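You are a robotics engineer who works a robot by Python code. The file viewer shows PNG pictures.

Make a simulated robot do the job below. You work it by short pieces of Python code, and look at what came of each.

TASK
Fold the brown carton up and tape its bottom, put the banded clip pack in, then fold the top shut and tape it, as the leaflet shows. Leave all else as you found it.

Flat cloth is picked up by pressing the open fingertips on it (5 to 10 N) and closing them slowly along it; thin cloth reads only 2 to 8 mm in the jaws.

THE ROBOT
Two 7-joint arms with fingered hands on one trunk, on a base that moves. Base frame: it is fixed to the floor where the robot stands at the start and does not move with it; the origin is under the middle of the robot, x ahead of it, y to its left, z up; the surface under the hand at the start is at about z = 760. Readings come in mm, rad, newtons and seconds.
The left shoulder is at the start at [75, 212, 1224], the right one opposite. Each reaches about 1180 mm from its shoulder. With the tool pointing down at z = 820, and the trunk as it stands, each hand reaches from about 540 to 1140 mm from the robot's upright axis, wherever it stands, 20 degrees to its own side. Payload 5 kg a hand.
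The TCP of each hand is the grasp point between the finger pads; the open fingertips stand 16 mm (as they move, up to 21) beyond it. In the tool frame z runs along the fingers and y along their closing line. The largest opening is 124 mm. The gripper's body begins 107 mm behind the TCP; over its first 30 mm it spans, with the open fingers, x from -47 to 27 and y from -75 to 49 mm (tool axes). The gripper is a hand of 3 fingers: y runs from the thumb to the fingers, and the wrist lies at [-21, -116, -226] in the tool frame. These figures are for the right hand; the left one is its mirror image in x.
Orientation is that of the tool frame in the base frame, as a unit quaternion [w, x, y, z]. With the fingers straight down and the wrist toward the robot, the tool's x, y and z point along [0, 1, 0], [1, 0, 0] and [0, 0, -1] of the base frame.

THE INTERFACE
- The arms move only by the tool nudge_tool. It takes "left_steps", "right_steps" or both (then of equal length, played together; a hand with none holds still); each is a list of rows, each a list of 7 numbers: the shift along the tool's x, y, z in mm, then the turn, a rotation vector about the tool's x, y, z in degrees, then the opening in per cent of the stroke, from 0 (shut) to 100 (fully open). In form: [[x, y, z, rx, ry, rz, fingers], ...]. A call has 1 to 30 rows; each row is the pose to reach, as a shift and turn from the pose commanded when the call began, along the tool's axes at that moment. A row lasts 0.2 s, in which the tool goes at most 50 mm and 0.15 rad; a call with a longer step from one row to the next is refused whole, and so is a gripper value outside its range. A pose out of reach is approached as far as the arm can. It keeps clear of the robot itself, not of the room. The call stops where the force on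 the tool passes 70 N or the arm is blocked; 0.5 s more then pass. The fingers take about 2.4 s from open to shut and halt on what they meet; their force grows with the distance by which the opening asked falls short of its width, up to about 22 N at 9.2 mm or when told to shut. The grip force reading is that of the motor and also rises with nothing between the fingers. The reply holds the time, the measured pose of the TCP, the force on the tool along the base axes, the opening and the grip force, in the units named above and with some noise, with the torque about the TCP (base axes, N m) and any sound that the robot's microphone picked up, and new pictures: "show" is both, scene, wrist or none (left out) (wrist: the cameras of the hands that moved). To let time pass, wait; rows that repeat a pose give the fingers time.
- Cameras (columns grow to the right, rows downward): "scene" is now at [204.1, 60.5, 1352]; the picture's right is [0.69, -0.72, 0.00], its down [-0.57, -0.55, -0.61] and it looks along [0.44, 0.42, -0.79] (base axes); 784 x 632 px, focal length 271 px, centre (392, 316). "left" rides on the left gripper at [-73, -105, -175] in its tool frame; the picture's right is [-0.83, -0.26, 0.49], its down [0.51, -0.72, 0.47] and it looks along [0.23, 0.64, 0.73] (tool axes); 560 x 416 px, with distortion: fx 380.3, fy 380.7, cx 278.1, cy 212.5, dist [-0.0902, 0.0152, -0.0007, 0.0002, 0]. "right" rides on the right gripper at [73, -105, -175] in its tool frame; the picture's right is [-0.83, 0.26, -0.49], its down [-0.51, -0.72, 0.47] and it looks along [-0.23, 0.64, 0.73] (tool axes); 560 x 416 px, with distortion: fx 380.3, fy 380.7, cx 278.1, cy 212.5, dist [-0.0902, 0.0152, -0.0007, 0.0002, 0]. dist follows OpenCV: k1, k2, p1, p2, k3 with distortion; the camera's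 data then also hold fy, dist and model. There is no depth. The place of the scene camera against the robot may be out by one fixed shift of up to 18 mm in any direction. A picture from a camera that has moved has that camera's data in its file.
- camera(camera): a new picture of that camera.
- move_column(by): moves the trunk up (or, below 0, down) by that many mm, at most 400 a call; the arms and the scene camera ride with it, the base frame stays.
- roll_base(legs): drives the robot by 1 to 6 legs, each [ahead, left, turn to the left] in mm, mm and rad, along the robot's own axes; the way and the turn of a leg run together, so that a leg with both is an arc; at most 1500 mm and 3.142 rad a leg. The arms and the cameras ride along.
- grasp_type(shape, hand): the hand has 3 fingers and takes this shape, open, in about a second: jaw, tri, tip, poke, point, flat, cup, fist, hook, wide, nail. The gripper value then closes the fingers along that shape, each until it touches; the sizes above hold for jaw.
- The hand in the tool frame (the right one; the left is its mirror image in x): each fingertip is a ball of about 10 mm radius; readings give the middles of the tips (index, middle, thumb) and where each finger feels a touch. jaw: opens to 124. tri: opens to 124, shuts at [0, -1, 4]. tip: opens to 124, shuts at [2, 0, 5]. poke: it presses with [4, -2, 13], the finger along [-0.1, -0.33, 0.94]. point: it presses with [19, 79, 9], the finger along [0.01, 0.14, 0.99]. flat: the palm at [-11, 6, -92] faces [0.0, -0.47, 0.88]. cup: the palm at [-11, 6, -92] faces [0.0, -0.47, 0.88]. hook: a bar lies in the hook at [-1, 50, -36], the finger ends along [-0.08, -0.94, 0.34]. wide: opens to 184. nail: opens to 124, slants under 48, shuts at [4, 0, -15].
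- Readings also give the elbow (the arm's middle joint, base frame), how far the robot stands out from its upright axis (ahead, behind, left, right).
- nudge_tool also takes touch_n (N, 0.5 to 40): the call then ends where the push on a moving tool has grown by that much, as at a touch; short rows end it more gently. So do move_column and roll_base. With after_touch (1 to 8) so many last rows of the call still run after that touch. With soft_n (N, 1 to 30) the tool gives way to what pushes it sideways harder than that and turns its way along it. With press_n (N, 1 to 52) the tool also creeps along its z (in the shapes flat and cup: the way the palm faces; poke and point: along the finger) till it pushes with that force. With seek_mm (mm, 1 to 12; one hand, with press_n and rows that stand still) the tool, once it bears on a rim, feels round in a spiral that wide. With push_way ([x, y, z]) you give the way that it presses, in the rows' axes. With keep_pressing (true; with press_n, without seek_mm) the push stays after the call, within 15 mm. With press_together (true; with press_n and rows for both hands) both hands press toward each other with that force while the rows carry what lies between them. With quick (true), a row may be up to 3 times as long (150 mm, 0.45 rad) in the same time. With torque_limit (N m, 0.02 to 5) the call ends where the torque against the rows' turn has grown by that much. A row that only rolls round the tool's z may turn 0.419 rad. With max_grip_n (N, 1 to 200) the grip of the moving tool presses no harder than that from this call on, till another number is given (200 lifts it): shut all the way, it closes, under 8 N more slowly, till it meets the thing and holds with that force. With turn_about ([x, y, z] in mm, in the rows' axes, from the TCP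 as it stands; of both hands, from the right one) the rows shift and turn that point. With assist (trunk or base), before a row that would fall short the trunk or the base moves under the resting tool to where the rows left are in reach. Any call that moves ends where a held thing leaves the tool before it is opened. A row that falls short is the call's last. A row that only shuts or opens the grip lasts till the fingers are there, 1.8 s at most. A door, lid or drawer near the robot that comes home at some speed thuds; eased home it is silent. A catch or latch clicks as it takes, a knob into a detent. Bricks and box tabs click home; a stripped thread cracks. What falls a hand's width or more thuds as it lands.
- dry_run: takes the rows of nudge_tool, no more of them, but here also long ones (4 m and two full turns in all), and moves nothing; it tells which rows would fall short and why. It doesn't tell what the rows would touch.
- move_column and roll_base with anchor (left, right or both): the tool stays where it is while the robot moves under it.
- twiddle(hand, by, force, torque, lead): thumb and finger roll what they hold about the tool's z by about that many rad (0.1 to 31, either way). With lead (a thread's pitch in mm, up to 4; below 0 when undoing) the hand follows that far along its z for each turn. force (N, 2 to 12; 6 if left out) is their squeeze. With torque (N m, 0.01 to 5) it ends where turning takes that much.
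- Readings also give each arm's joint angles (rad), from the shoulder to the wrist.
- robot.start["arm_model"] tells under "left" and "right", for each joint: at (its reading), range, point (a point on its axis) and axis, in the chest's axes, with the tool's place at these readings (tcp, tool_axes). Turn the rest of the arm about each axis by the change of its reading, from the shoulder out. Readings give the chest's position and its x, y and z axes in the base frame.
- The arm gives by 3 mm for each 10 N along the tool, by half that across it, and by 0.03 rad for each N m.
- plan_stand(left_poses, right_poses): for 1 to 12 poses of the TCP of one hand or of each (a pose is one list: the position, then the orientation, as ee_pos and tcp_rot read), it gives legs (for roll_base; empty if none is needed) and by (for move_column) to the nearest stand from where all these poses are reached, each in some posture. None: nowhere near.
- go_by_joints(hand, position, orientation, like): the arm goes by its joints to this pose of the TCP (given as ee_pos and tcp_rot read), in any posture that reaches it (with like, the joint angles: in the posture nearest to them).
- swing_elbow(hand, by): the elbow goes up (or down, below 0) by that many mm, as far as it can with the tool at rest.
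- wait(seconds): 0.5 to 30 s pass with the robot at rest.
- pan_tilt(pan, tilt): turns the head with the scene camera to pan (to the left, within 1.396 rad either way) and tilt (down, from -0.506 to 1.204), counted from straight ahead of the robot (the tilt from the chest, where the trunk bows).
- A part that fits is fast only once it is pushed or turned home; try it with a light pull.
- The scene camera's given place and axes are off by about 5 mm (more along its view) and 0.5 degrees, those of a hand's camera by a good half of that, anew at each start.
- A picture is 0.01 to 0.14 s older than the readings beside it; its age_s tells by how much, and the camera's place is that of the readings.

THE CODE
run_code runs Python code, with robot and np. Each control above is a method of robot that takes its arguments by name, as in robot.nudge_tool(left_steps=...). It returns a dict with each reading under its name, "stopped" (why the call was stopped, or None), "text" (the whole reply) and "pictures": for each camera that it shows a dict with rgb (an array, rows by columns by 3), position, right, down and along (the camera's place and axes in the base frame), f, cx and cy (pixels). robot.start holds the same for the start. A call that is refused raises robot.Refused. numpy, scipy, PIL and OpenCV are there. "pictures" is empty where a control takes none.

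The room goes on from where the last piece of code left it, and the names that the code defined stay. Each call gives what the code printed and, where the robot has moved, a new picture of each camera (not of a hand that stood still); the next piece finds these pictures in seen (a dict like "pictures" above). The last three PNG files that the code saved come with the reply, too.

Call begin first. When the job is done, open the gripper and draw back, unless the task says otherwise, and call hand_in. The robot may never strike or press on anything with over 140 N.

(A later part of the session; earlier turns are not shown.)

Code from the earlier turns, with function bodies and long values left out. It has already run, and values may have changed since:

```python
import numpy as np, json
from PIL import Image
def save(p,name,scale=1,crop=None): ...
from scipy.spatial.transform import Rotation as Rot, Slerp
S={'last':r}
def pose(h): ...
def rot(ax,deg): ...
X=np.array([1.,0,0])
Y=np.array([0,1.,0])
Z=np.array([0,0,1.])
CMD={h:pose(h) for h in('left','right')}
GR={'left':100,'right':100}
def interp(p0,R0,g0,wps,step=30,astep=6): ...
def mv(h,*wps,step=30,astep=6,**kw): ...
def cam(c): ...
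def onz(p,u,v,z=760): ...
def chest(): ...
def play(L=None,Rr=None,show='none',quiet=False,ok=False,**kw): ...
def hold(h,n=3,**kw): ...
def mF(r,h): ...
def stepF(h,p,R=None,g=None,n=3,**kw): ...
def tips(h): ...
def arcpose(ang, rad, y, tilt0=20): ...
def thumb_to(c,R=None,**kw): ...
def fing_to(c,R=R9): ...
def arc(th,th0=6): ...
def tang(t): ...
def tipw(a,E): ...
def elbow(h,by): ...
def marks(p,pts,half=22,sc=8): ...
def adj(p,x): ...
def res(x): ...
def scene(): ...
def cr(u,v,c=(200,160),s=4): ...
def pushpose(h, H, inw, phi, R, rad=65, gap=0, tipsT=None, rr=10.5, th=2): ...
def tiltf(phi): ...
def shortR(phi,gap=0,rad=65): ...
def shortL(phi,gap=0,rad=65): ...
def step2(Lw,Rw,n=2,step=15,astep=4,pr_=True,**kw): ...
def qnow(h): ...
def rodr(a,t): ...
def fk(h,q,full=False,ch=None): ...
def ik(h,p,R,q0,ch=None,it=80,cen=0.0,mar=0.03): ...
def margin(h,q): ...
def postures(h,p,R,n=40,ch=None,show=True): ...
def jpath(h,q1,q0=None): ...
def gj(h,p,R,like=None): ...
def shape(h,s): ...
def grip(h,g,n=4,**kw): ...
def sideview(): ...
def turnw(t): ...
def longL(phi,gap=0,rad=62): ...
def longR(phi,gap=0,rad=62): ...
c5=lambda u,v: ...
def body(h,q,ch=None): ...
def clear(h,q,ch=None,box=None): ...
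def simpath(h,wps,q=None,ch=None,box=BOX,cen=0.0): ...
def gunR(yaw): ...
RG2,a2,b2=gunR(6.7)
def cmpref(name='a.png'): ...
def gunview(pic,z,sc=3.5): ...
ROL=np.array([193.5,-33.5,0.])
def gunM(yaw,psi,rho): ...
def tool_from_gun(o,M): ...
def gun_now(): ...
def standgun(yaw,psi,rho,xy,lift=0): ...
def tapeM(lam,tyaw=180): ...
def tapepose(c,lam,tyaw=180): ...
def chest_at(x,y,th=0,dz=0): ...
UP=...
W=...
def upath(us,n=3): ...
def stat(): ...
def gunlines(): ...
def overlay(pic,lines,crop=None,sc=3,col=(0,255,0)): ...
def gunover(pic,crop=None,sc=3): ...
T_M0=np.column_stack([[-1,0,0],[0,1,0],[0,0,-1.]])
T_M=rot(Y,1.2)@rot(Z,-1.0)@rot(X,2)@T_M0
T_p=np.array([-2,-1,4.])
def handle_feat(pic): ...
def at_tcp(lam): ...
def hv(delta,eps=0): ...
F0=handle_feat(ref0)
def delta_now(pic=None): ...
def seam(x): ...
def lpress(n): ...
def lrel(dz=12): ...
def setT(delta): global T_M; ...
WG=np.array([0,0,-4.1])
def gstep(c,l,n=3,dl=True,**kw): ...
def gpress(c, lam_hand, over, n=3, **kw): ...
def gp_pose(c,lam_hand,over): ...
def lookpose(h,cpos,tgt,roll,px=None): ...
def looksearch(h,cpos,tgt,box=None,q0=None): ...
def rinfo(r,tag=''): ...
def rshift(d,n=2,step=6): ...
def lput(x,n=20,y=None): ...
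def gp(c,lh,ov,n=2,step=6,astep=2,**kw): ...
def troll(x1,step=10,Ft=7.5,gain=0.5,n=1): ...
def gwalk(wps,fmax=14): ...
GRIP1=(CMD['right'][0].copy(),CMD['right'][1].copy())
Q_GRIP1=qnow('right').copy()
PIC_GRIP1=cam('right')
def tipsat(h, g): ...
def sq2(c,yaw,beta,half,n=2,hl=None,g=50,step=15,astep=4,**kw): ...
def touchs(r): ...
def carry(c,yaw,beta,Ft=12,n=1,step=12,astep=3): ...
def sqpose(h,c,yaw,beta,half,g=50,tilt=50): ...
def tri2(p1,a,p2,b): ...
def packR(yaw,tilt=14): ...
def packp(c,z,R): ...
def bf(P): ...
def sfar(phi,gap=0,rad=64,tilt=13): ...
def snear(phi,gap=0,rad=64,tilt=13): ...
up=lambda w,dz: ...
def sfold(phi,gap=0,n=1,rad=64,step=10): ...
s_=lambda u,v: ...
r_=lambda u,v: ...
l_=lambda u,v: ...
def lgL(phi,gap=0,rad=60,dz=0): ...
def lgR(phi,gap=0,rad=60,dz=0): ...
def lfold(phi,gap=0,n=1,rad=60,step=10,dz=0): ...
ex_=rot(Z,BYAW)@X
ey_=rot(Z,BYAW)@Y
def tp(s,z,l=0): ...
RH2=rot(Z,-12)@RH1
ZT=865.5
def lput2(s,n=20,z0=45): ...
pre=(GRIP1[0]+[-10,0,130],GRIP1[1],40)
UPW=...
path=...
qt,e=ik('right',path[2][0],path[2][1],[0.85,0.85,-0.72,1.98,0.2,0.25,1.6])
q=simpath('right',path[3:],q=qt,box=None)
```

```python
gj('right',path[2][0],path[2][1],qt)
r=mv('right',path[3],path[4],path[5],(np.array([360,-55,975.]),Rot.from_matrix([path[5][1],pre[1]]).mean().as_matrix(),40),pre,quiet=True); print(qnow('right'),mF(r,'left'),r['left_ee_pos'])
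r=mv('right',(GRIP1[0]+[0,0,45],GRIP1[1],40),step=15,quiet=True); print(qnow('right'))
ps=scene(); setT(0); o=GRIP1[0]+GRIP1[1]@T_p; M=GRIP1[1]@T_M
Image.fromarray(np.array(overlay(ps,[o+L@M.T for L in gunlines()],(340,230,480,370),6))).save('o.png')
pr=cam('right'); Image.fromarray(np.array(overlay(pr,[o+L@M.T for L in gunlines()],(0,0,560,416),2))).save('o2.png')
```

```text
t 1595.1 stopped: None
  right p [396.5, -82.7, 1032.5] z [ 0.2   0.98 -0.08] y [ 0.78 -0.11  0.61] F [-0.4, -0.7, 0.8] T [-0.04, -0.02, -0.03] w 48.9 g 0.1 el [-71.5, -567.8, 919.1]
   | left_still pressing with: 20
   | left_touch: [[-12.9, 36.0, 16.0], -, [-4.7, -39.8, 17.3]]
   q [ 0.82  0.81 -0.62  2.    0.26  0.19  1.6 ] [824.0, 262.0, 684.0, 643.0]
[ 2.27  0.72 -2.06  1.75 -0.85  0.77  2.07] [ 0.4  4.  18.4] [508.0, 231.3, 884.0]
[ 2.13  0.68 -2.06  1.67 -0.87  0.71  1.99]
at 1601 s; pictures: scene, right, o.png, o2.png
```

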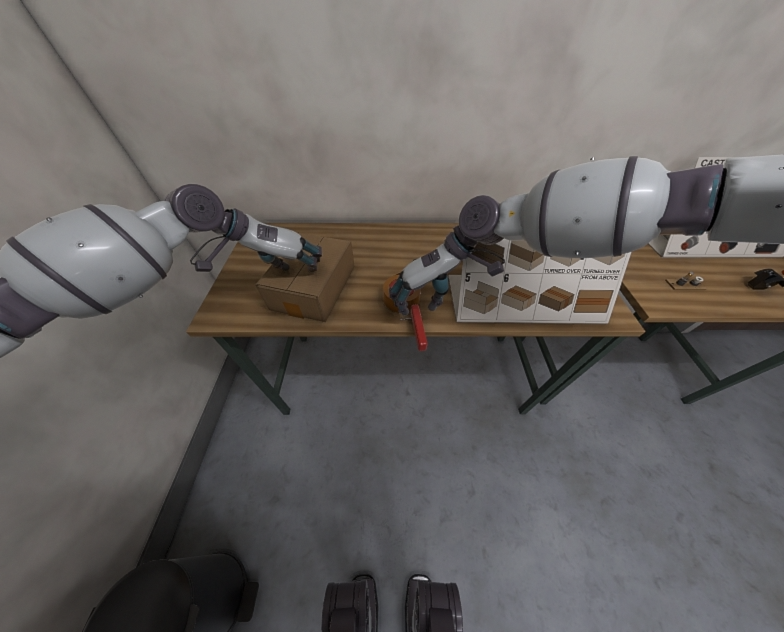

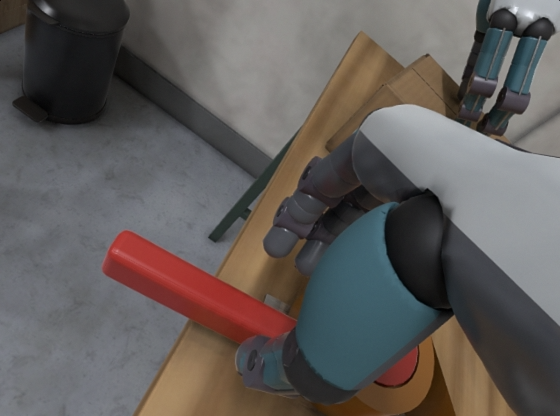

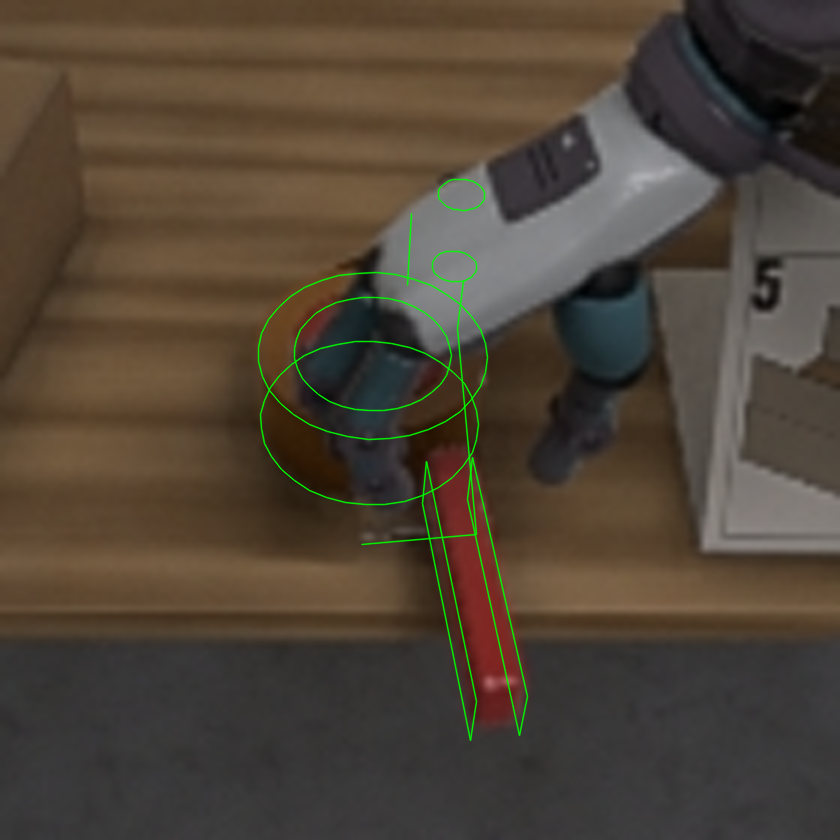

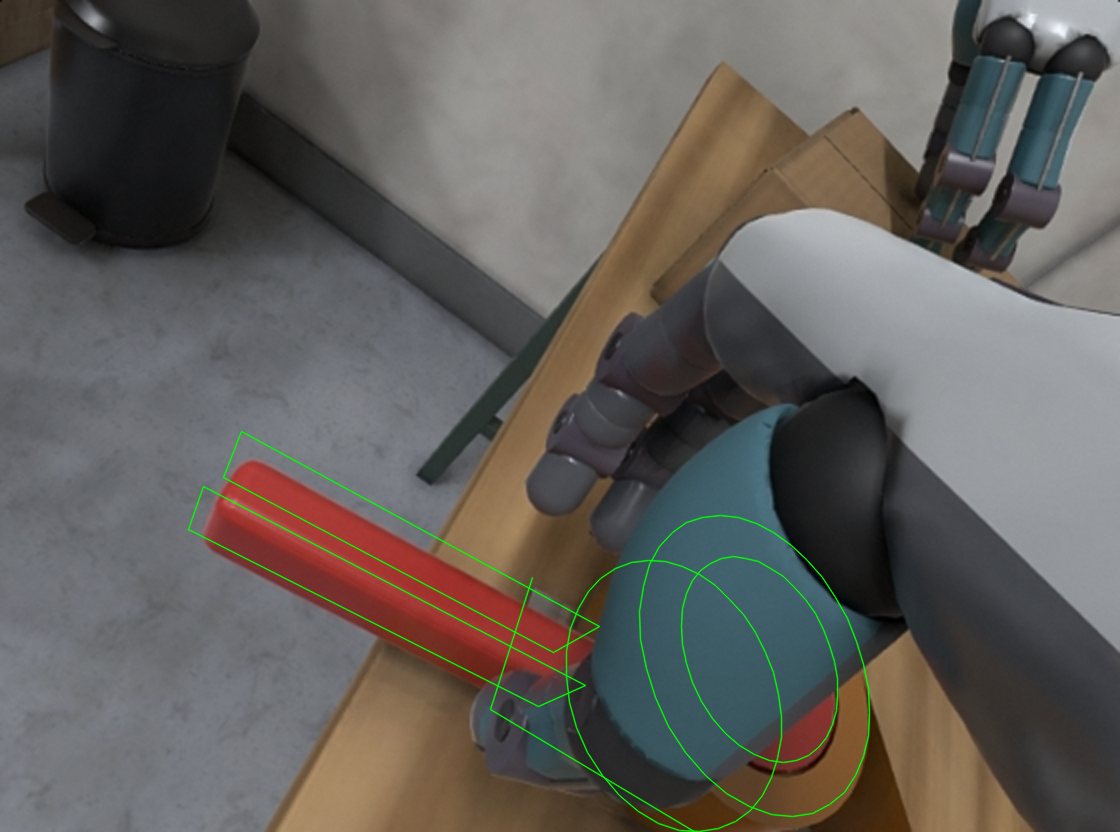

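```python
Rgr=rot(Z,7.2-6.7)@RG2; pgr=np.array([406.0,-85.5,792.8])
for z in (815,802,792.8):
    r=stepF('right',[pgr[0],pgr[1],z],Rgr,40,n=1)
    if np.linalg.norm(mF(r,'right'))>3: break
r=grip('right',22,3); r=grip('right',0,8); print(r['right_width'],r['right_grip_force'],mF(r,'right'),touchs(r))
pic=cam('right'); print(handle_feat(pic),F0,handle_feat(PIC_GRIP1),delta_now(pic))
```

```text
[406.7 -85.5 816.6] F [ 0.8  0.4 -0.9] T [0.0, -0.03, 0.0] w 48.9 g 0.0 | oF [ 0.4  1.9 18.7] left_touch: [[-13.1, 36.4, 15.5], -, [-5.5, -40.1, 15.6]]
[405.8 -84.  802.5] F [-0.3 -0.5 -0.4] T [0.01, -0.03, 0.03] w 48.9 g 0.0 | oF [-1.1  2.6 19.3] left_touch: [[-12.3, 36.3, 16.5], -, [-5.1, -39.6, 15.5]]
[406.4 -85.6 793.9] F [-0.6  0.4  0.2] T [0.01, 0.01, 0.0] w 48.9 g 0.0 | oF [-0.6  1.9 18.9] left_touch: [[-13.1, 36.6, 16.3], -, [-4.9, -39.6, 15.6]]
17.5 21.9 [-0.16 -0.13  0.18] ['left_touch: [[-13.0, 35.7, 15.4], -, [-5.2, -41.1, 16.2]]', 'right_touch: [[8.5, 10.7, 5.2], [-16.3, 9.9, 3.3], [-0.5, -12.4, 2.8]]']
[254.94 310.51 187.23 246.55 204.04] [259.3  309.76 192.18 246.81 200.52] [264.04 316.86 196.01 253.21 212.19] 2.3332107625670804
at 1607 s; pictures: scene, right
```

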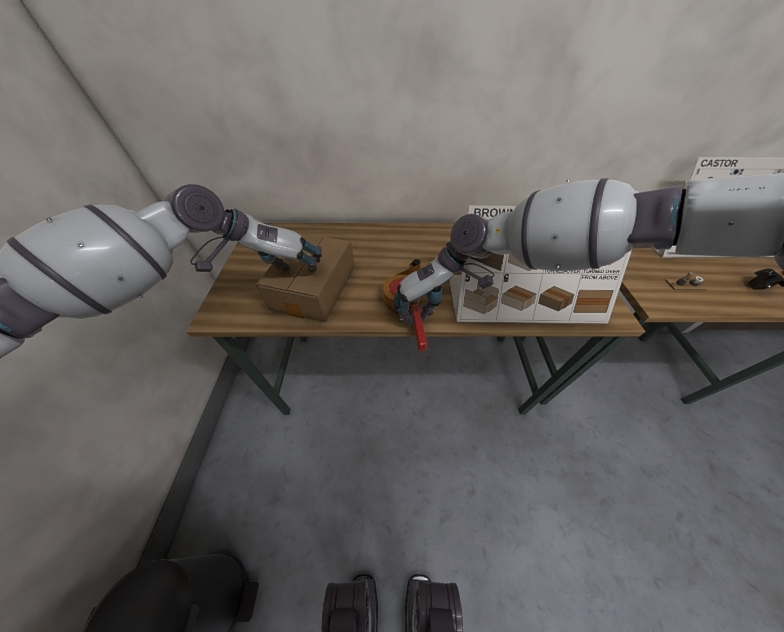

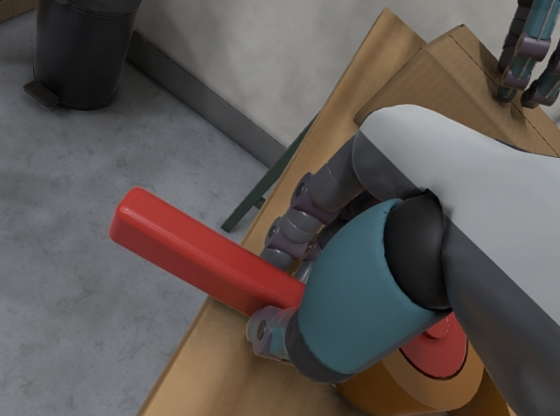

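```python
TW=0.0; EPS=0.0; setT(0)
ok=gwalk(upath(UP))
print(qnow('right'))
Image.fromarray(np.array(gunover(scene(),(280,180,480,380),4))).save('o.png')
```

```text
0 [404. -85. 801.] F [ 0.3 -0.1 -2.8] T [0.09 0.01 0.02] w 17.3 d 1.7 leaf 46
1 [406. -85. 809.] F [-0.3 -0.9 -2.3] T [ 0.13  0.02 -0.01] w 17.2 d 1.7 leaf 40
2 [408. -84. 817.] F [ 0.6  0.1 -2.6] T [ 0.16 -0.   -0.01] w 17.2 d 1.9 leaf 36
3 [390. -77. 819.] F [ 1.6  0.5 -2.7] T [0.14 0.01 0.01] w 17.3 d 1.7 leaf 53
4 [371. -69. 821.] F [-0.4  0.4 -2.1] T [ 0.14 -0.01 -0.02] w 17.3 d 1.5 leaf 71
5 [353. -62. 823.] F [-0.5  0.4 -1.7] T [ 0.14  0.03 -0.03] w 17.3 d 1.3 leaf 91
6 [342. -39. 827.] F [-0.1  0.6 -1.7] T [ 0.13 -0.01  0.01] w 17.3 d 1.1 leaf 111
7 [334. -18. 830.] F [ 0.3  0.7 -2.7] T [ 0.13 -0.01 -0.05] w 16.8 d 1.0 leaf 134
8 [328.   2. 833.] F [-0.8  0.4 -2.5] T [0.11 0.02 0.01] w 16.8 d 1.4 leaf 153
9 [331.  -2. 845.] F [-0.4  0.3 -1.9] T [0.16 0.   0.03] w 16.8 d 2.2 leaf 143
10 [334.  -7. 856.] F [ 0.5 -1.1 -2.5] T [ 0.13 -0.    0.01] w 16.7 d 2.5 leaf 134
11 [338. -12. 867.] F [ 1.  -0.2 -2.4] T [ 0.11 -0.    0.05] w 16.7 d 2.7 leaf 128
12 [342. -18. 878.] F [ 0.6 -1.  -2.4] T [0.09 0.02 0.06] w 16.7 d 3.1 leaf 123
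13 [347. -26. 889.] F [-0.1  0.  -1.6] T [0.12 0.01 0.05] w 16.6 d 3.4 leaf 118
14 [351. -33. 899.] F [-1.  -0.3 -1.8] T [ 0.09 -0.03  0.05] w 16.6 d 3.6 leaf 112
15 [356. -40. 907.] F [-0.4  0.  -3. ] T [ 0.06 -0.02  0.08] w 16.6 d 3.9 leaf 108
16 [360. -48. 915.] F [ 0.5 -0.2 -3.1] T [ 0.1  -0.01  0.13] w 17.1 d 4.0 leaf 106
17 [365. -56. 922.] F [-0.3 -0.6 -2.1] T [0.12 0.02 0.12] w 17.1 d 3.2 leaf 106
18 [371. -62. 929.] F [ 0.4  0.7 -2.2] T [ 0.06 -0.01  0.08] w 17.2 d 3.2 leaf 105
19 [377. -69. 935.] F [ 0.1  0.  -1.3] T [ 0.01 -0.    0.03] w 17.2 d 2.4 leaf 103
20 [383. -75. 940.] F [ 0.3  0.6 -1.8] T [ 0.05 -0.06  0.07] w 17.2 d 2.5 leaf 104
[ 0.91  0.87 -0.82  1.85  0.07  0.38  1.66]
at 1628 s; pictures: scene, right, o.png
```

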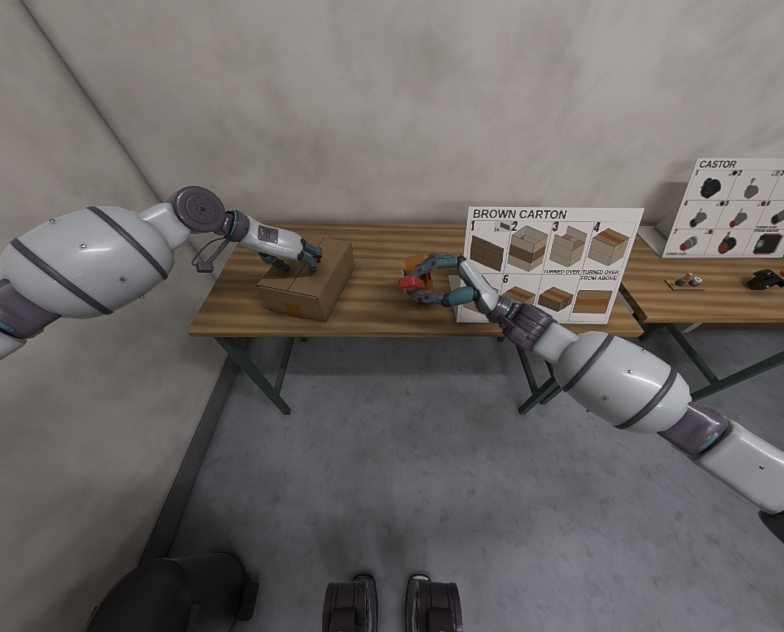

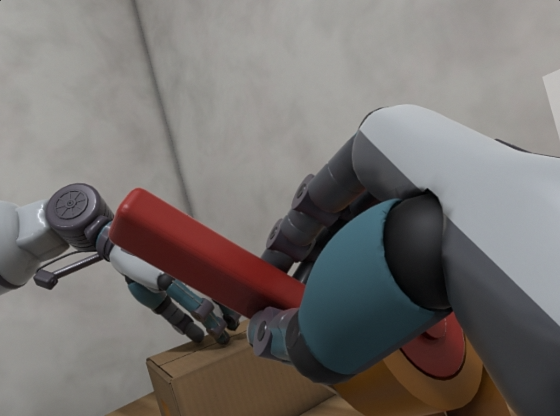

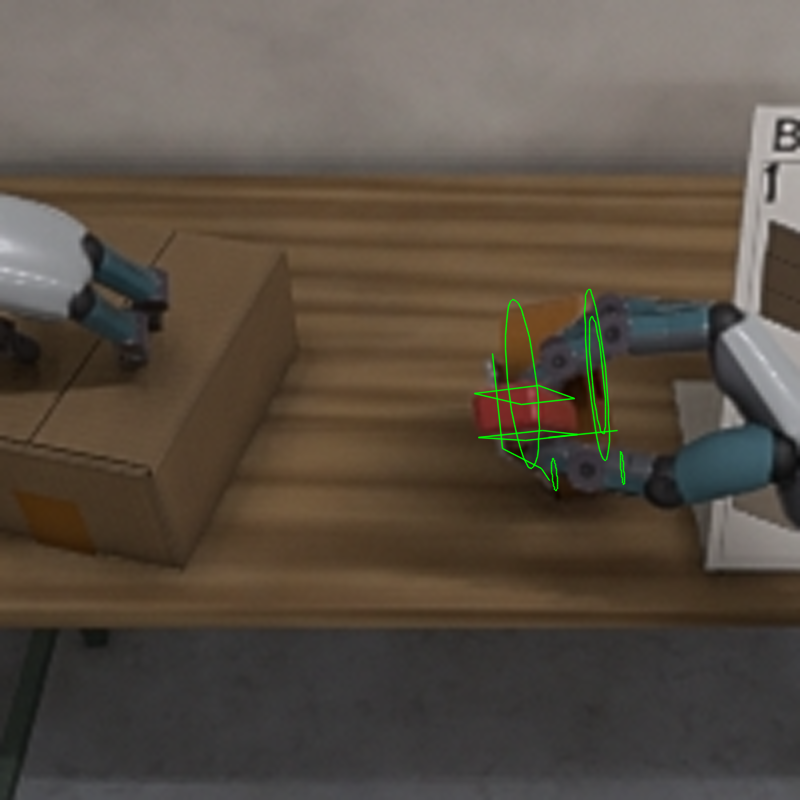

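```python
TW=1.0; setT(0)
r=mv('right',W[-3],W[-2],(W[-1][0]+[-40,0,35],W[-1][1]),step=12,astep=3,quiet=True); rinfo(r); print(qnow('right'))
r=mv('right',gp_pose(tp(60,945,-130),5,0),gp_pose(tp(150,925,0),5,0),step=15,astep=3,quiet=True); r=hold('right',3); rinfo(r); print(qnow('right'),clear('right',qnow('right')),bf(S['rc']))
ps=scene(); setT(S['d']); Image.fromarray(np.array(gunover(ps,(280,120,400,270),6))).save('o.png'); setT(0); save(ps,'s.png',6,(280,120,400,270))
```

```text
roller [433.2 -29.8 896.7] lam 0.6 F [-0.6  0.4  0.1] T [-0.01 -0.01  0.11] d -0.4 w 17.2 | L [ 0.2  2.4 20.8]
[ 1.49  0.92 -1.21  1.92  0.69 -0.01  2.1 ]
 roller [682.9 185.4 927.8] lam 2.1 F [-0.13 -0.37  0.04] T [ 0.02 -0.05  0.1 ] d 3.0 w 16.0 | L [ 0.    1.54 19.16]
[ 1.52  0.19 -0.94  1.22  0.33 -0.22  2.03] {'leaf': (91, 'fore'), 'table': (204, 'elbow'), 'wall': (223, 'palm')} [139.5  -0.1 927.8]
at 1638 s; pictures: scene, right, o.png, s.png
```

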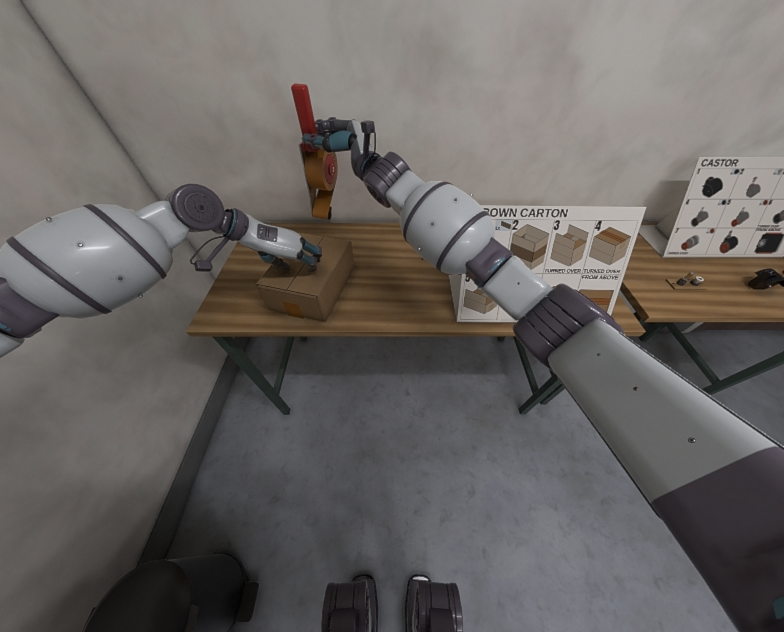

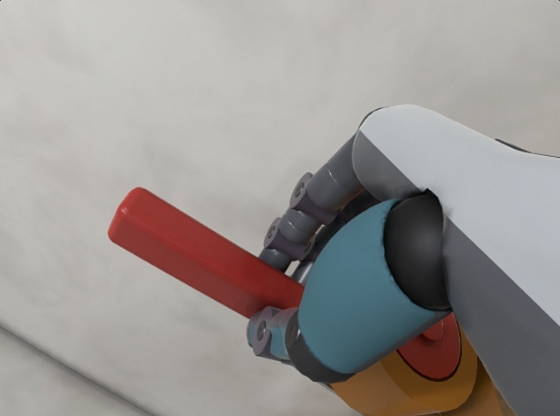

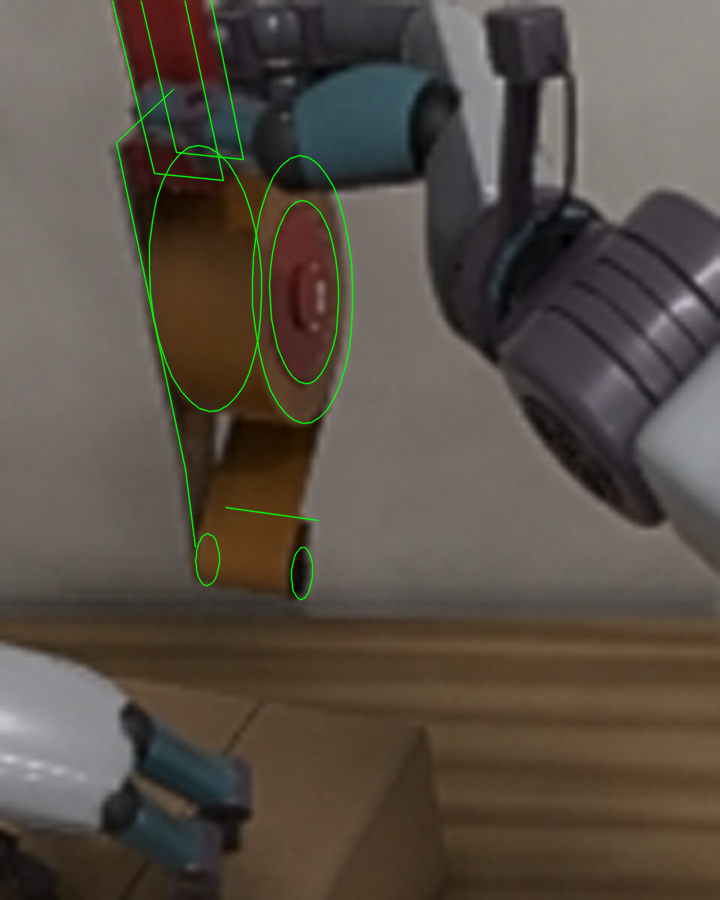

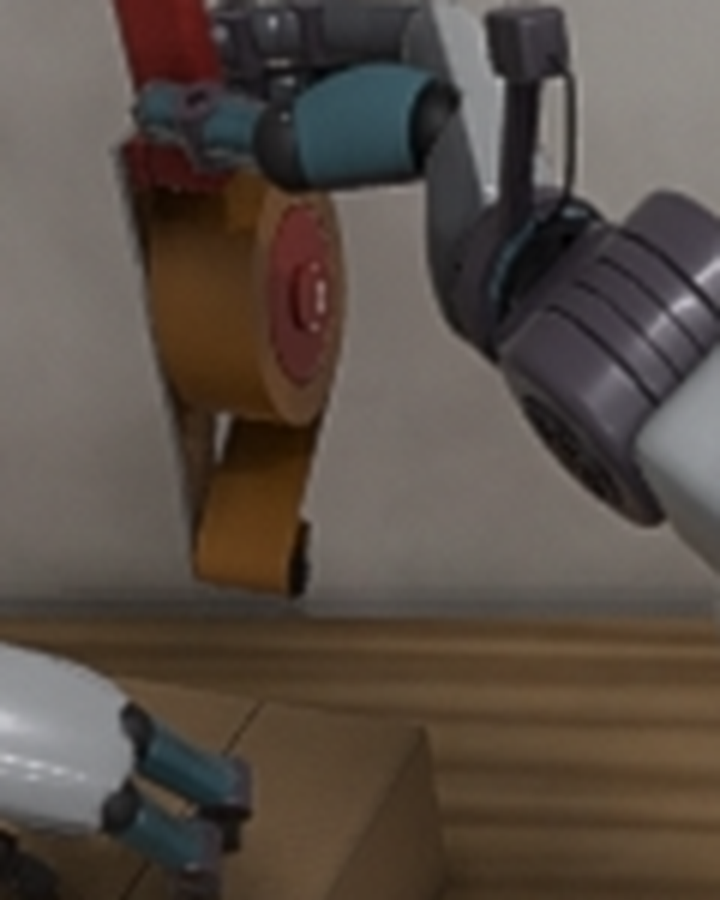

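```python
print(bf(onz(ps,280+263/6-.5,120+703/6-.5,ZT)),bf(onz(ps,280+428/6-.5,120+730/6-.5,ZT)))
pl=cam('left'); print(bf(onz(pl,402,243,ZT)),bf(onz(pl,265,307,ZT)))
def gs(s,z,lh,ov,l=0,**kw):
    p_,R_=gp_pose(tp(s,z,l),lh,ov); n=kw.pop('n',2); st=kw.pop('step',6); ast=kw.pop('astep',2)
    sq_=interp(*CMD['right'],GR['right'],[(p_,R_)],st,ast); sq_+=[sq_[-1]]*n
    r=play(Rr=sq_,quiet=True,**kw)
    ex=[x for x in r['text'].split('\n') if not x.startswith(('time','left_','right_','trunk','robot x','stands','chest','head','right joints','left joints'))]
    d=delta_now(); p,R=pose('right'); M=R@rot(Y,EPS)@rot(Z,d)@rot(X,TW)@T_M0; rc=p+R@T_p+M@ROL
    lam=np.degrees(np.arctan2(M[:,0]@ex_,-M[2,0])); F=mF(r,'right')-WG; Fb=np.array([F@ex_,F@ey_,F[2]])
    S['rc']=rc; S['F']=Fb; S['d']=d; S['ex']=ex
    print('(%.1f %.1f %.1f|%g %g)'%(s,l,z,lh,ov),'roller',bf(rc),'lam %.1f'%lam,'F',Fb.round(1),'Tz',(R.T@np.array(r['right_wrist_torque'])).round(2)[2],'d %.1f'%d,'w',r['right_width'],'| L',mF(r,'left').round(1),'leaf',clear('right',qnow('right'))['leaf'][0],*ex); return r
gs(156,890,5,0,n=0,step=10); gs(154,840,5,0,n=0,step=8); gs(150,822,5,0)
gs(138,822,3,3)
for lh,ov in ((0,10),(-6,17),(-11,22),(-15,27)): gs(133,822,lh,ov,l=2)
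```

```text
[115.8  -1.7 865.5] [116.3 -91.1 865.5]
[-118.3   -0.9  865.5] [ -7.   -1.6 865.5]
(156.0 0.0 890.0|5 0) roller [143.1   1.2 890.5] lam 1.3 F [-0.8 -0.3  0.4] Tz 0.07 d 3.9 w 16.1 | L [-0.2  1.6 20.3] leaf 79
(154.0 0.0 840.0|5 0) roller [141.7   0.8 842.2] lam 1.2 F [-0.4 -0.3  0.4] Tz 0.09 d 4.0 w 16.1 | L [ 0.2  0.8 19.7] leaf 67
(150.0 0.0 822.0|5 0) roller [135.6   0.2 823.6] lam 1.1 F [-0.1  0.1  0.2] Tz 0.05 d 4.1 w 16.1 | L [-0.2  1.6 19.9] leaf 66
(138.0 0.0 822.0|3 3) roller [130.3   0.6 821.4] lam 3.7 F [ 0.7 -0.2 -0.1] Tz 0.03 d -0.5 w 16.1 | L [-0.5  2.1 20.1] leaf 75
(133.0 2.0 822.0|0 10) roller [128.4   3.2 821.9] lam 8.5 F [ 1.8 -0.1 -0.2] Tz -0.25 d -8.3 w 16.2 | L [ 0.2  2.  19.4] leaf 87
(133.0 2.0 822.0|-6 17) roller [126.1   2.9 821.5] lam 8.8 F [ 3.2 -0.3 -0.2] Tz -0.53 d -13.8 w 16.8 | L [-0.6  2.  20.2] leaf 91
(133.0 2.0 822.0|-11 22) roller [124.2   1.8 822.5] lam 8.4 F [4.4 0.3 0.3] Tz -0.72 d -18.3 w 16.1 | L [-0.6  2.1 20.6] leaf 93 heard: rip
(133.0 2.0 822.0|-15 27) roller [123.6   2.9 821.8] lam 8.8 F [4.9 0.1 0.2] Tz -0.92 d -22.2 w 16.7 | L [-0.9  2.  19.9] leaf 96
at 1649 s; pictures: scene, right
```

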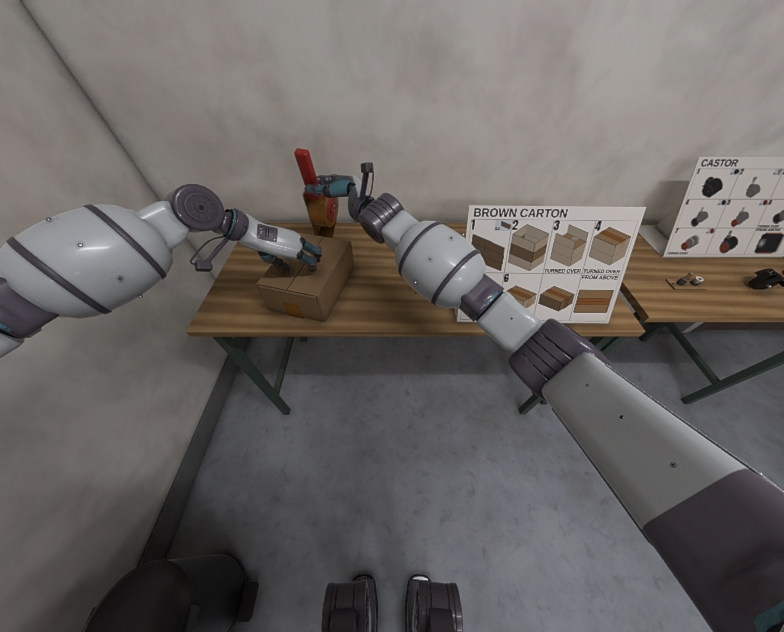

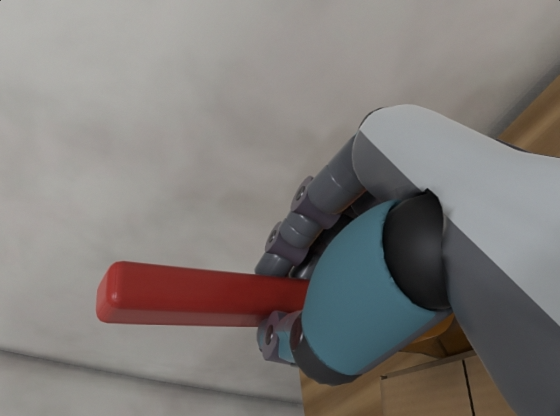

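```python
for z,l in ((828,1),(834,0),(840,-1),(846,-1),(852,-1),(858,-1),(862,-1)): gs(133,z,-16,28,l=l,n=1)
gs(133,862.5,-4,26,l=-1); gs(133,862.5,11,24,l=-1)
```

```text
(133.0 1.0 828.0|-16 28) roller [122.1  -0.  828. ] lam 8.6 F [ 5.  -0.2  0.1] Tz -0.97 d -22.9 w 16.6 | L [-1.7  2.8 20.4] leaf 98
(133.0 0.0 834.0|-16 28) roller [122.8  -0.1 834.6] lam 8.5 F [ 5.7 -0.4 -0.3] Tz -0.89 d -22.8 w 16.6 | L [-1.2  2.6 21. ] leaf 99 heard: rip
(133.0 -1.0 840.0|-16 28) roller [123.4  -1.8 840.8] lam 8.4 F [ 6.1 -0.7 -0.6] Tz -0.88 d -22.8 w 16.6 | L [ 0.   2.6 19.5] leaf 100
(133.0 -1.0 846.0|-16 28) roller [124.5  -1.4 846.2] lam 8.7 F [ 5.5 -0.2  0.2] Tz -0.92 d -23.0 w 16.6 | L [-0.7  1.7 20.7] leaf 102
(133.0 -1.0 852.0|-16 28) roller [122.8  -2.6 853.4] lam 8.7 F [ 5.5 -0.1  0.3] Tz -0.91 d -23.1 w 16.6 | L [-0.5  2.5 21.4] leaf 104 heard: rip
(133.0 -1.0 858.0|-16 28) roller [123.   -1.9 858.6] lam 8.9 F [4.8 0.5 0.4] Tz -0.92 d -23.3 w 15.8 | L [-1.1  1.1 19.8] leaf 106
(133.0 -1.0 862.0|-16 28) roller [123.4  -1.7 863.2] lam 8.9 F [5.7 0.  0.4] Tz -0.95 d -23.2 w 15.8 | L [-1.7  1.4 19.5] leaf 107
(133.0 -1.0 862.5|-4 26) roller [120.8  -1.3 861.1] lam 18.0 F [4.2 0.2 0. ] Tz -0.75 d -21.2 w 16.6 | L [-1.1  1.9 20. ] leaf 117
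(133.0 -1.0 862.5|11 24) roller [121.3  -2.9 857.8] lam 31.0 F [ 4.8  0.5 -0.4] Tz -0.62 d -19.0 w 16.6 | L [-1.   1.7 20.7] leaf 128
at 1659 s; pictures: scene, right
```

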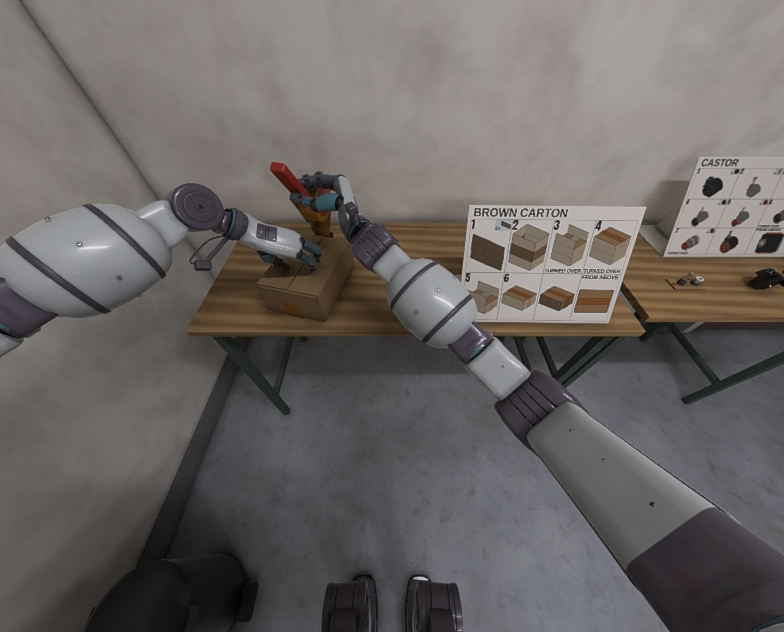

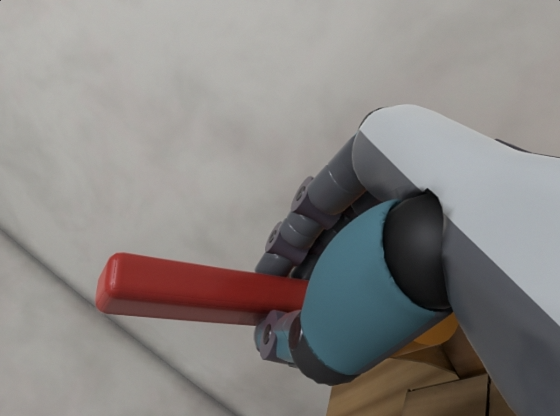

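```python
gs(132.5,867.5,12,23,l=-1); gs(131,871.5,15,20,l=-1); gs(128.5,874.5,19,16,l=-1); gs(122.5,877,21,14,l=-1); gs(115,877,21,14,l=-1)
TS=dict(s=115.,z=876.,lh=22.,ov=14.,l=-1.)
def troll2(s1,step=10,Ft=7.2,gain=0.5,n=1):
    while TS['s']>s1+1e-6:
        TS['s']=max(s1,TS['s']-step)
        r=gs(TS['s'],TS['z'],TS['lh'],TS['ov'],l=TS['l'],n=n)
        if r['stopped']: print('STOP',r['stopped']); break
        if abs(S['F'][0])>3.2 or S['F'][2]<3.8 or S['F'][2]>13 or any('snap' in e for e in S['ex']): print('check'); break
        TS['z']+=float(np.clip(gain*(S['F'][2]-Ft),-1.5,1.5))
if S['F'][2]>4 and abs(S['F'][0])<2.5: troll2(85)
save(scene(),'s.png',6,(250,150,390,330))
```

```text
(132.5 -1.0 867.5|12 23) roller [120.6  -1.2 864.9] lam 31.1 F [ 3.7 -0.1  1.4] Tz -0.59 d -18.3 w 16.6 | L [ 0.3  1.8 19.9] leaf 129
(131.0 -1.0 871.5|15 20) roller [118.6  -0.6 870.1] lam 31.2 F [ 2.9 -0.2  3.4] Tz -0.54 d -15.6 w 16.5 | L [-0.8  1.8 19.5] leaf 131 heard: rip
(128.5 -1.0 874.5|19 16) roller [122.2  -1.  874.4] lam 32.9 F [2.2 0.2 3.8] Tz -0.51 d -13.2 w 15.9 | L [-0.2  1.9 19.1] leaf 129
(122.5 -1.0 877.0|21 14) roller [118.3  -1.4 876.4] lam 33.4 F [3.1 0.3 3.1] Tz -0.42 d -12.0 w 15.9 | L [ 0.4  1.7 19. ] leaf 132
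(115.0 -1.0 877.0|21 14) roller [109.1  -0.6 878.6] lam 33.5 F [0.6 0.1 6.9] Tz -0.47 d -11.9 w 16.0 | L [ 0.9  2.3 19.4] leaf 137
(105.0 -1.0 876.0|22 14) roller [ 97.8  -0.2 879.1] lam 34.1 F [2.1 0.4 7.9] Tz -0.5 d -11.4 w 16.0 | L [ 0.1  3.1 18.5] leaf 144
(95.0 -1.0 876.4|22 14) roller [ 88.   -1.2 879. ] lam 34.0 F [ 0.9 -0.2  7.1] Tz -0.5 d -11.3 w 16.8 | L [ 0.   2.  20.1] leaf 151 heard: rip
(85.0 -1.0 876.3|22 14) roller [ 82.9   0.1 880.6] lam 36.1 F [ 0.9 -1.1  7.5] Tz -0.51 d -13.5 w 16.8 | L [-0.2  1.4 20.2] leaf 157
at 1667 s; pictures: scene, right, s.png
```

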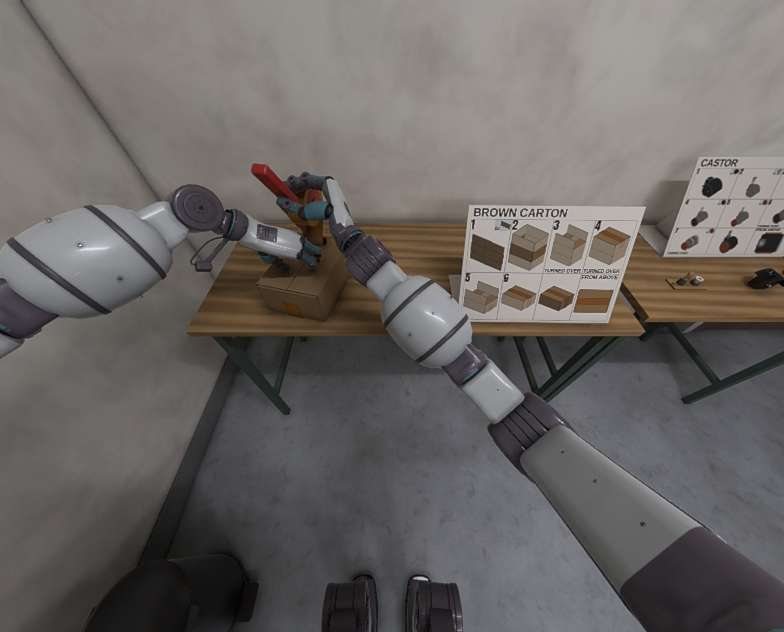

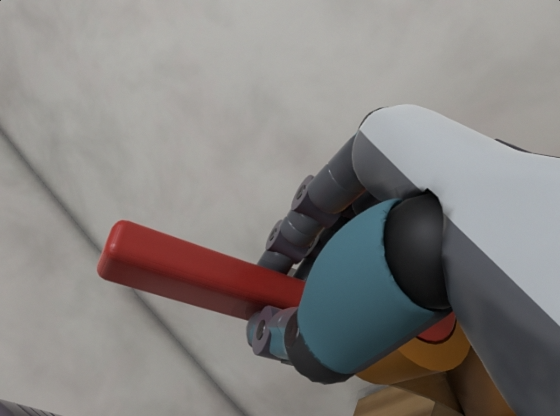

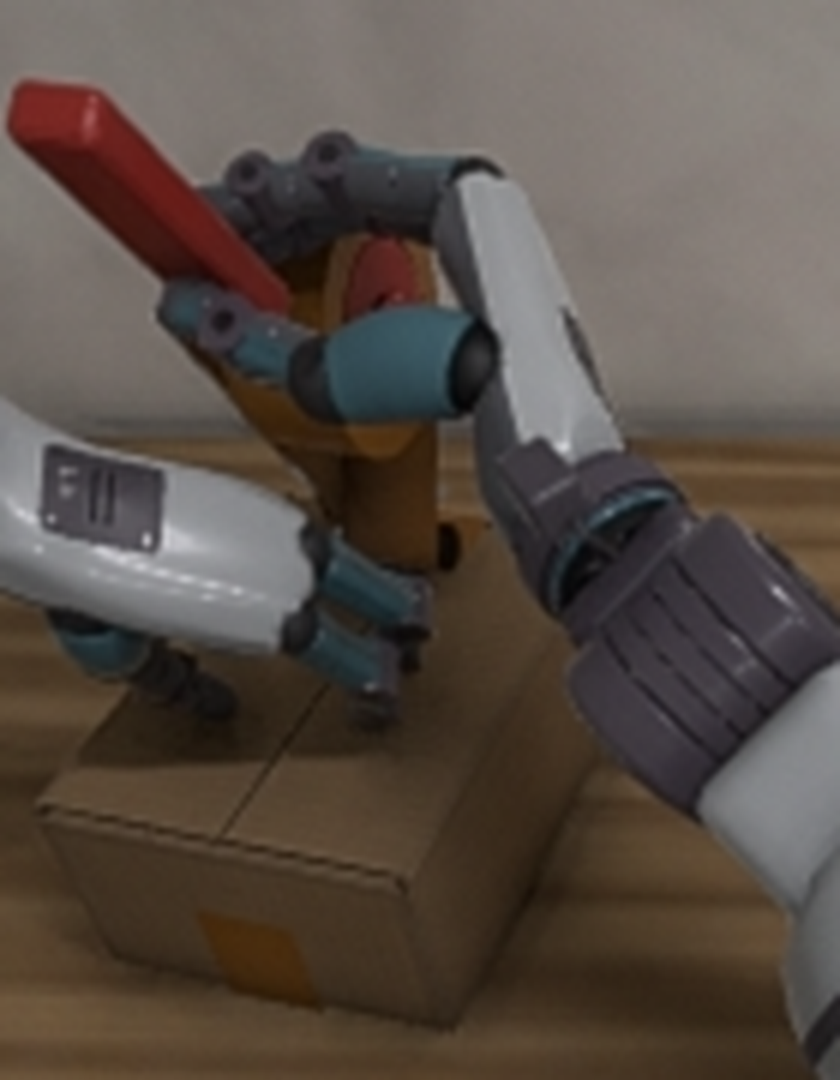

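```python
r=lrel(11); print(mF(r,'left'),mF(r,'right')-WG)
r=mv('left',(tp(-85,ZT+30,10),RH2),step=8,quiet=True,ok=True); print(mF(r,'left'),mF(r,'right')-WG)
r=mv('left',(tp(-95,ZT+45,170),RH2),step=15,quiet=True,ok=True); print(mF(r,'left'),mF(r,'right')-WG)
pL2,RL2=lookpose('left',tp(-50,1070,290),tp(10,862,0),0); print(pL2,bf(pL2))
simpath('left',[(pL2,RL2)],box=None)
r=mv('left',(pL2,RL2),quiet=True,ok=True); rinfo(r); print(r['stands out'])
save(cam('left'),'l.png',2)
```

```text
[0.6 1.  4.2] [ 0.4 -0.1  8. ]
[-0.3 -0.3  0.4] [-0.4  0.   8.7]
[ 0.2 -0.5  0. ] [0.  1.1 8.1]
[ 637.01  314.67 1013.99] [  62.4  113.4 1014. ]
[ 637.  315. 1014.] e 0.000 [ 1.73  0.66 -0.85  0.73  2.1  -1.66 -2.41] m 0.34 el [ 172.  459. 1130.] {'leaf': (583, 'thumb'), 'table': (281, 'thumb'), 'wall': (222, 'wrist')}
 roller [624.9 200.7 878.2] lam 34.2 F [-0.2 -0.3  7.7] T [-0.04  0.02 -0.36] d -11.8 w 16.8 | L [-0.7  0.5 -0.2]
[962.0, 261.0, 627.0, 330.0]
at 1675 s; pictures: scene, left, l.png
```

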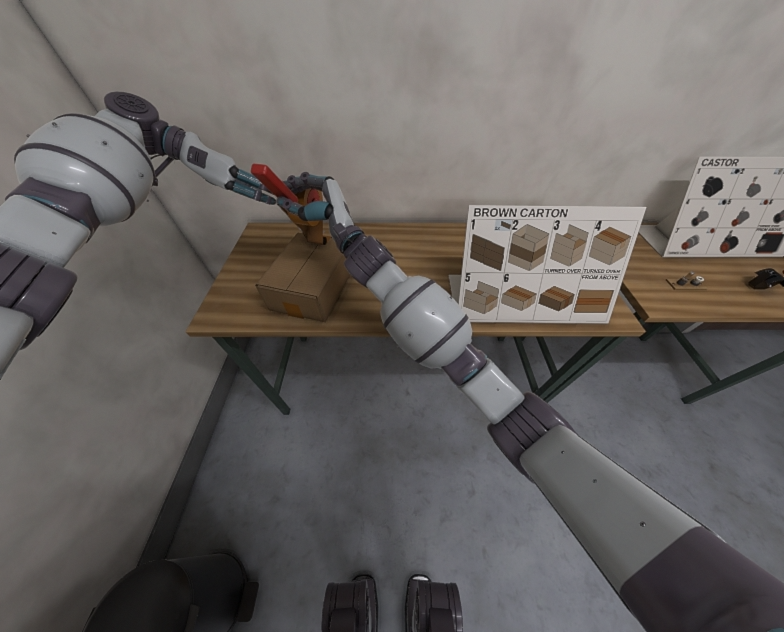

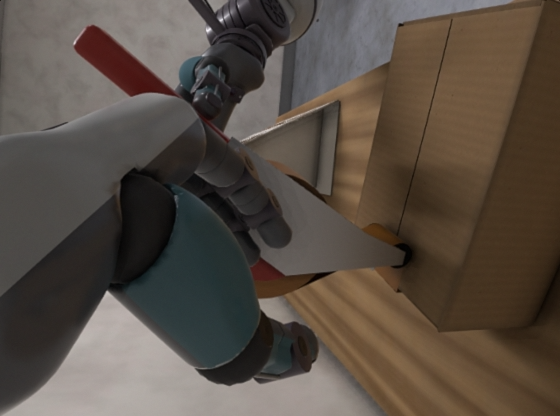

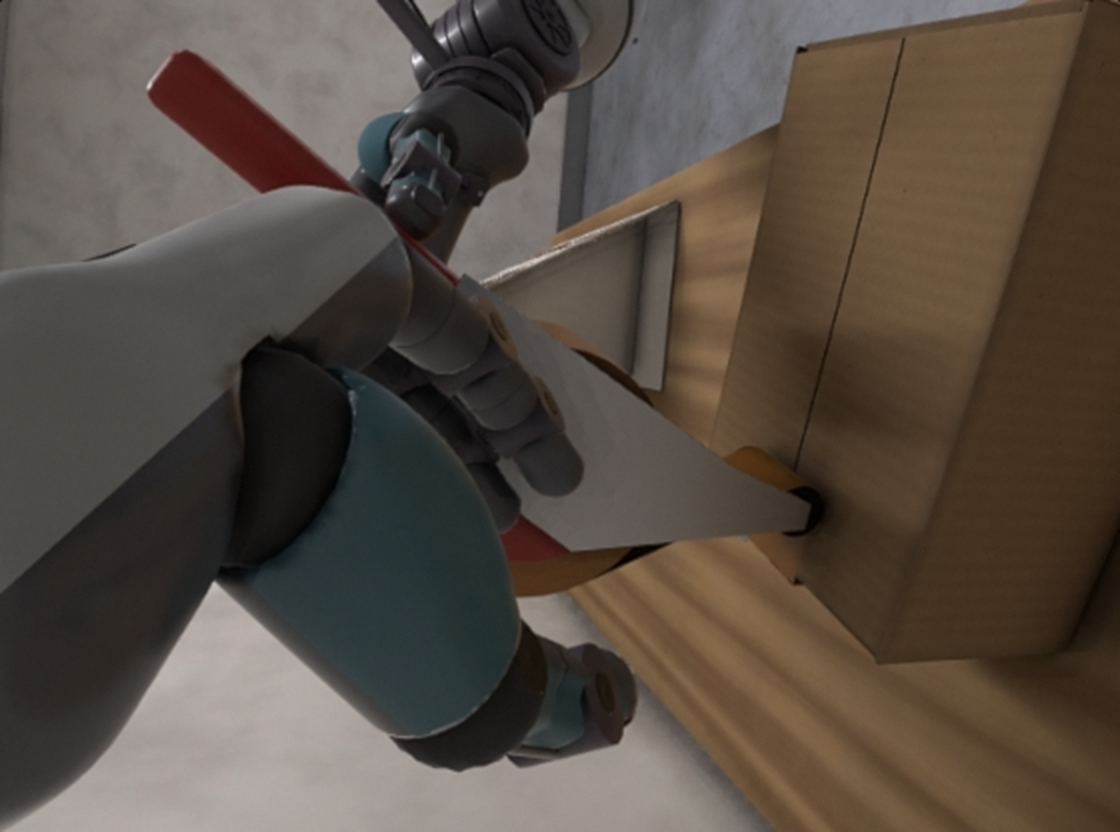

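```python
r=mv('left',(pL2+35*ey_,RL2),quiet=True,ok=True)
troll2(-110)
save(cam('left'),'l.png',2); print(qnow('right'))
```

```text
(75.0 -1.0 876.5|22 14) roller [ 78.   -0.  878.4] lam 36.8 F [ 1.  -0.5  6.1] Tz -0.42 d -14.4 w 16.8 | L [-0.6 -0.1  0.3] leaf 161
(65.0 -1.0 875.9|22 14) roller [ 67.2  -0.5 879.4] lam 36.7 F [ 0.9 -0.4  5.9] Tz -0.45 d -14.3 w 16.8 | L [ 0.5  0.3 -0.3] leaf 168 heard: rip
(55.0 -1.0 875.3|22 14) roller [ 63.2  -0.8 879.5] lam 38.6 F [ 0.8 -1.1  6.1] Tz -0.42 d -16.2 w 16.8 | L [-0.2 -0.2  0.3] leaf 174
(45.0 -1.0 874.7|22 14) roller [ 48.4  -1.7 878.4] lam 37.2 F [1.2 0.3 5.8] Tz -0.45 d -14.8 w 17.7 | L [-0.4  1.3  0.5] leaf 180 heard: rip
(35.0 -1.0 874.0|22 14) roller [ 37.9  -1.2 876.9] lam 36.8 F [ 1.8 -0.2  8.2] Tz -0.48 d -14.4 w 17.7 | L [-1.2 -0.1  0.9] leaf 186
(25.0 -1.0 874.5|22 14) roller [ 27.6  -1.6 877.7] lam 36.4 F [0.8 0.2 6.8] Tz -0.45 d -13.9 w 17.8 | L [-0.9  0.2 -0.7] leaf 193 heard: rip
(15.0 -1.0 874.3|22 14) roller [ 16.   -0.3 877. ] lam 36.3 F [0.9 0.  7.3] Tz -0.55 d -13.7 w 17.8 | L [-0.4  0.   0.8] leaf 200
(5.0 -1.0 874.4|22 14) roller [  6.1  -1.6 876.8] lam 36.1 F [ 0.7 -0.4  7.8] Tz -0.55 d -13.4 w 17.8 | L [-0.4  0.4 -0.3] leaf 206 heard: rip
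(-5.0 -1.0 874.6|22 14) roller [ -1.5  -1.7 877.9] lam 36.9 F [-0.   0.4  7. ] Tz -0.5 d -14.3 w 17.8 | L [ 0.  -0.8  0.2] leaf 212
(-15.0 -1.0 874.5|22 14) roller [-12.1  -0.8 876.6] lam 36.4 F [0.7 0.1 7.3] Tz -0.55 d -13.8 w 17.8 | L [-0.6  0.5  0.1] leaf 219 heard: rip
(-25.0 -1.0 874.6|22 14) roller [-24.3  -1.3 876. ] lam 36.1 F [ 1.2 -0.6  6.7] Tz -0.52 d -13.4 w 17.9 | L [-0.7  0.3 -0.6] leaf 226
(-35.0 -1.0 874.3|22 14) roller [-35.4  -0.  875.7] lam 35.9 F [ 1.  -0.   6.8] Tz -0.59 d -13.3 w 17.9 | L [-0.8 -0.3 -0.1] leaf 233 heard: rip
(-45.0 -1.0 874.1|22 14) roller [-42.   -0.8 876.4] lam 36.2 F [0.7 0.3 8.1] Tz -0.6 d -13.6 w 17.9 | L [-0.3 -0.8  0. ] leaf 239
(-55.0 -1.0 874.6|22 14) roller [-56.8  -1.6 876.1] lam 35.5 F [0.5 0.2 7. ] Tz -0.53 d -12.8 w 17.9 | L [-0.6  0.   0.7] leaf 247 heard: rip
(-65.0 -1.0 874.5|22 14) roller [-64.7  -1.  876. ] lam 36.0 F [ 0.5 -0.5  7.4] Tz -0.57 d -13.3 w 17.9 | L [-0.6  0.3 -0.1] leaf 254
(-75.0 -1.0 874.6|22 14) roller [-75.7  -1.4 876.1] lam 35.5 F [0.8 0.1 6.9] Tz -0.55 d -13.0 w 17.9 | L [-0.8  0.5 -0.2] leaf 261 heard: rip
(-85.0 -1.0 874.4|22 14) roller [-85.1  -1.1 876.3] lam 35.7 F [1.2 0.5 6.9] Tz -0.54 d -13.1 w 17.9 | L [ 0.1 -0.4  0. ] leaf 268
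(-95.0 -1.0 874.3|22 14) roller [-95.1  -1.8 876.8] lam 35.6 F [ 0.6 -1.1  7.4] Tz -0.56 d -12.9 w 17.9 | L [-0.4 -0.4  0.2] leaf 275 heard: rip
(-105.0 -1.0 874.4|22 14) roller [-105.4   -1.4  876. ] lam 35.6 F [ 0.3 -0.1  6.3] Tz -0.46 d -13.2 w 17.4 | L [ 0.3 -1.2 -0.3] leaf 283
(-110.0 -1.0 873.9|22 14) roller [-111.5   -0.8  876.2] lam 35.3 F [1.1 1.  7. ] Tz -0.45 d -12.9 w 17.4 | L [-0.1 -0.1  0.3] leaf 287 heard: rip
[ 0.8   0.06 -0.8   1.97 -0.34 -0.39  1.81]
at 1692 s; pictures: scene, right, left, l.png
```

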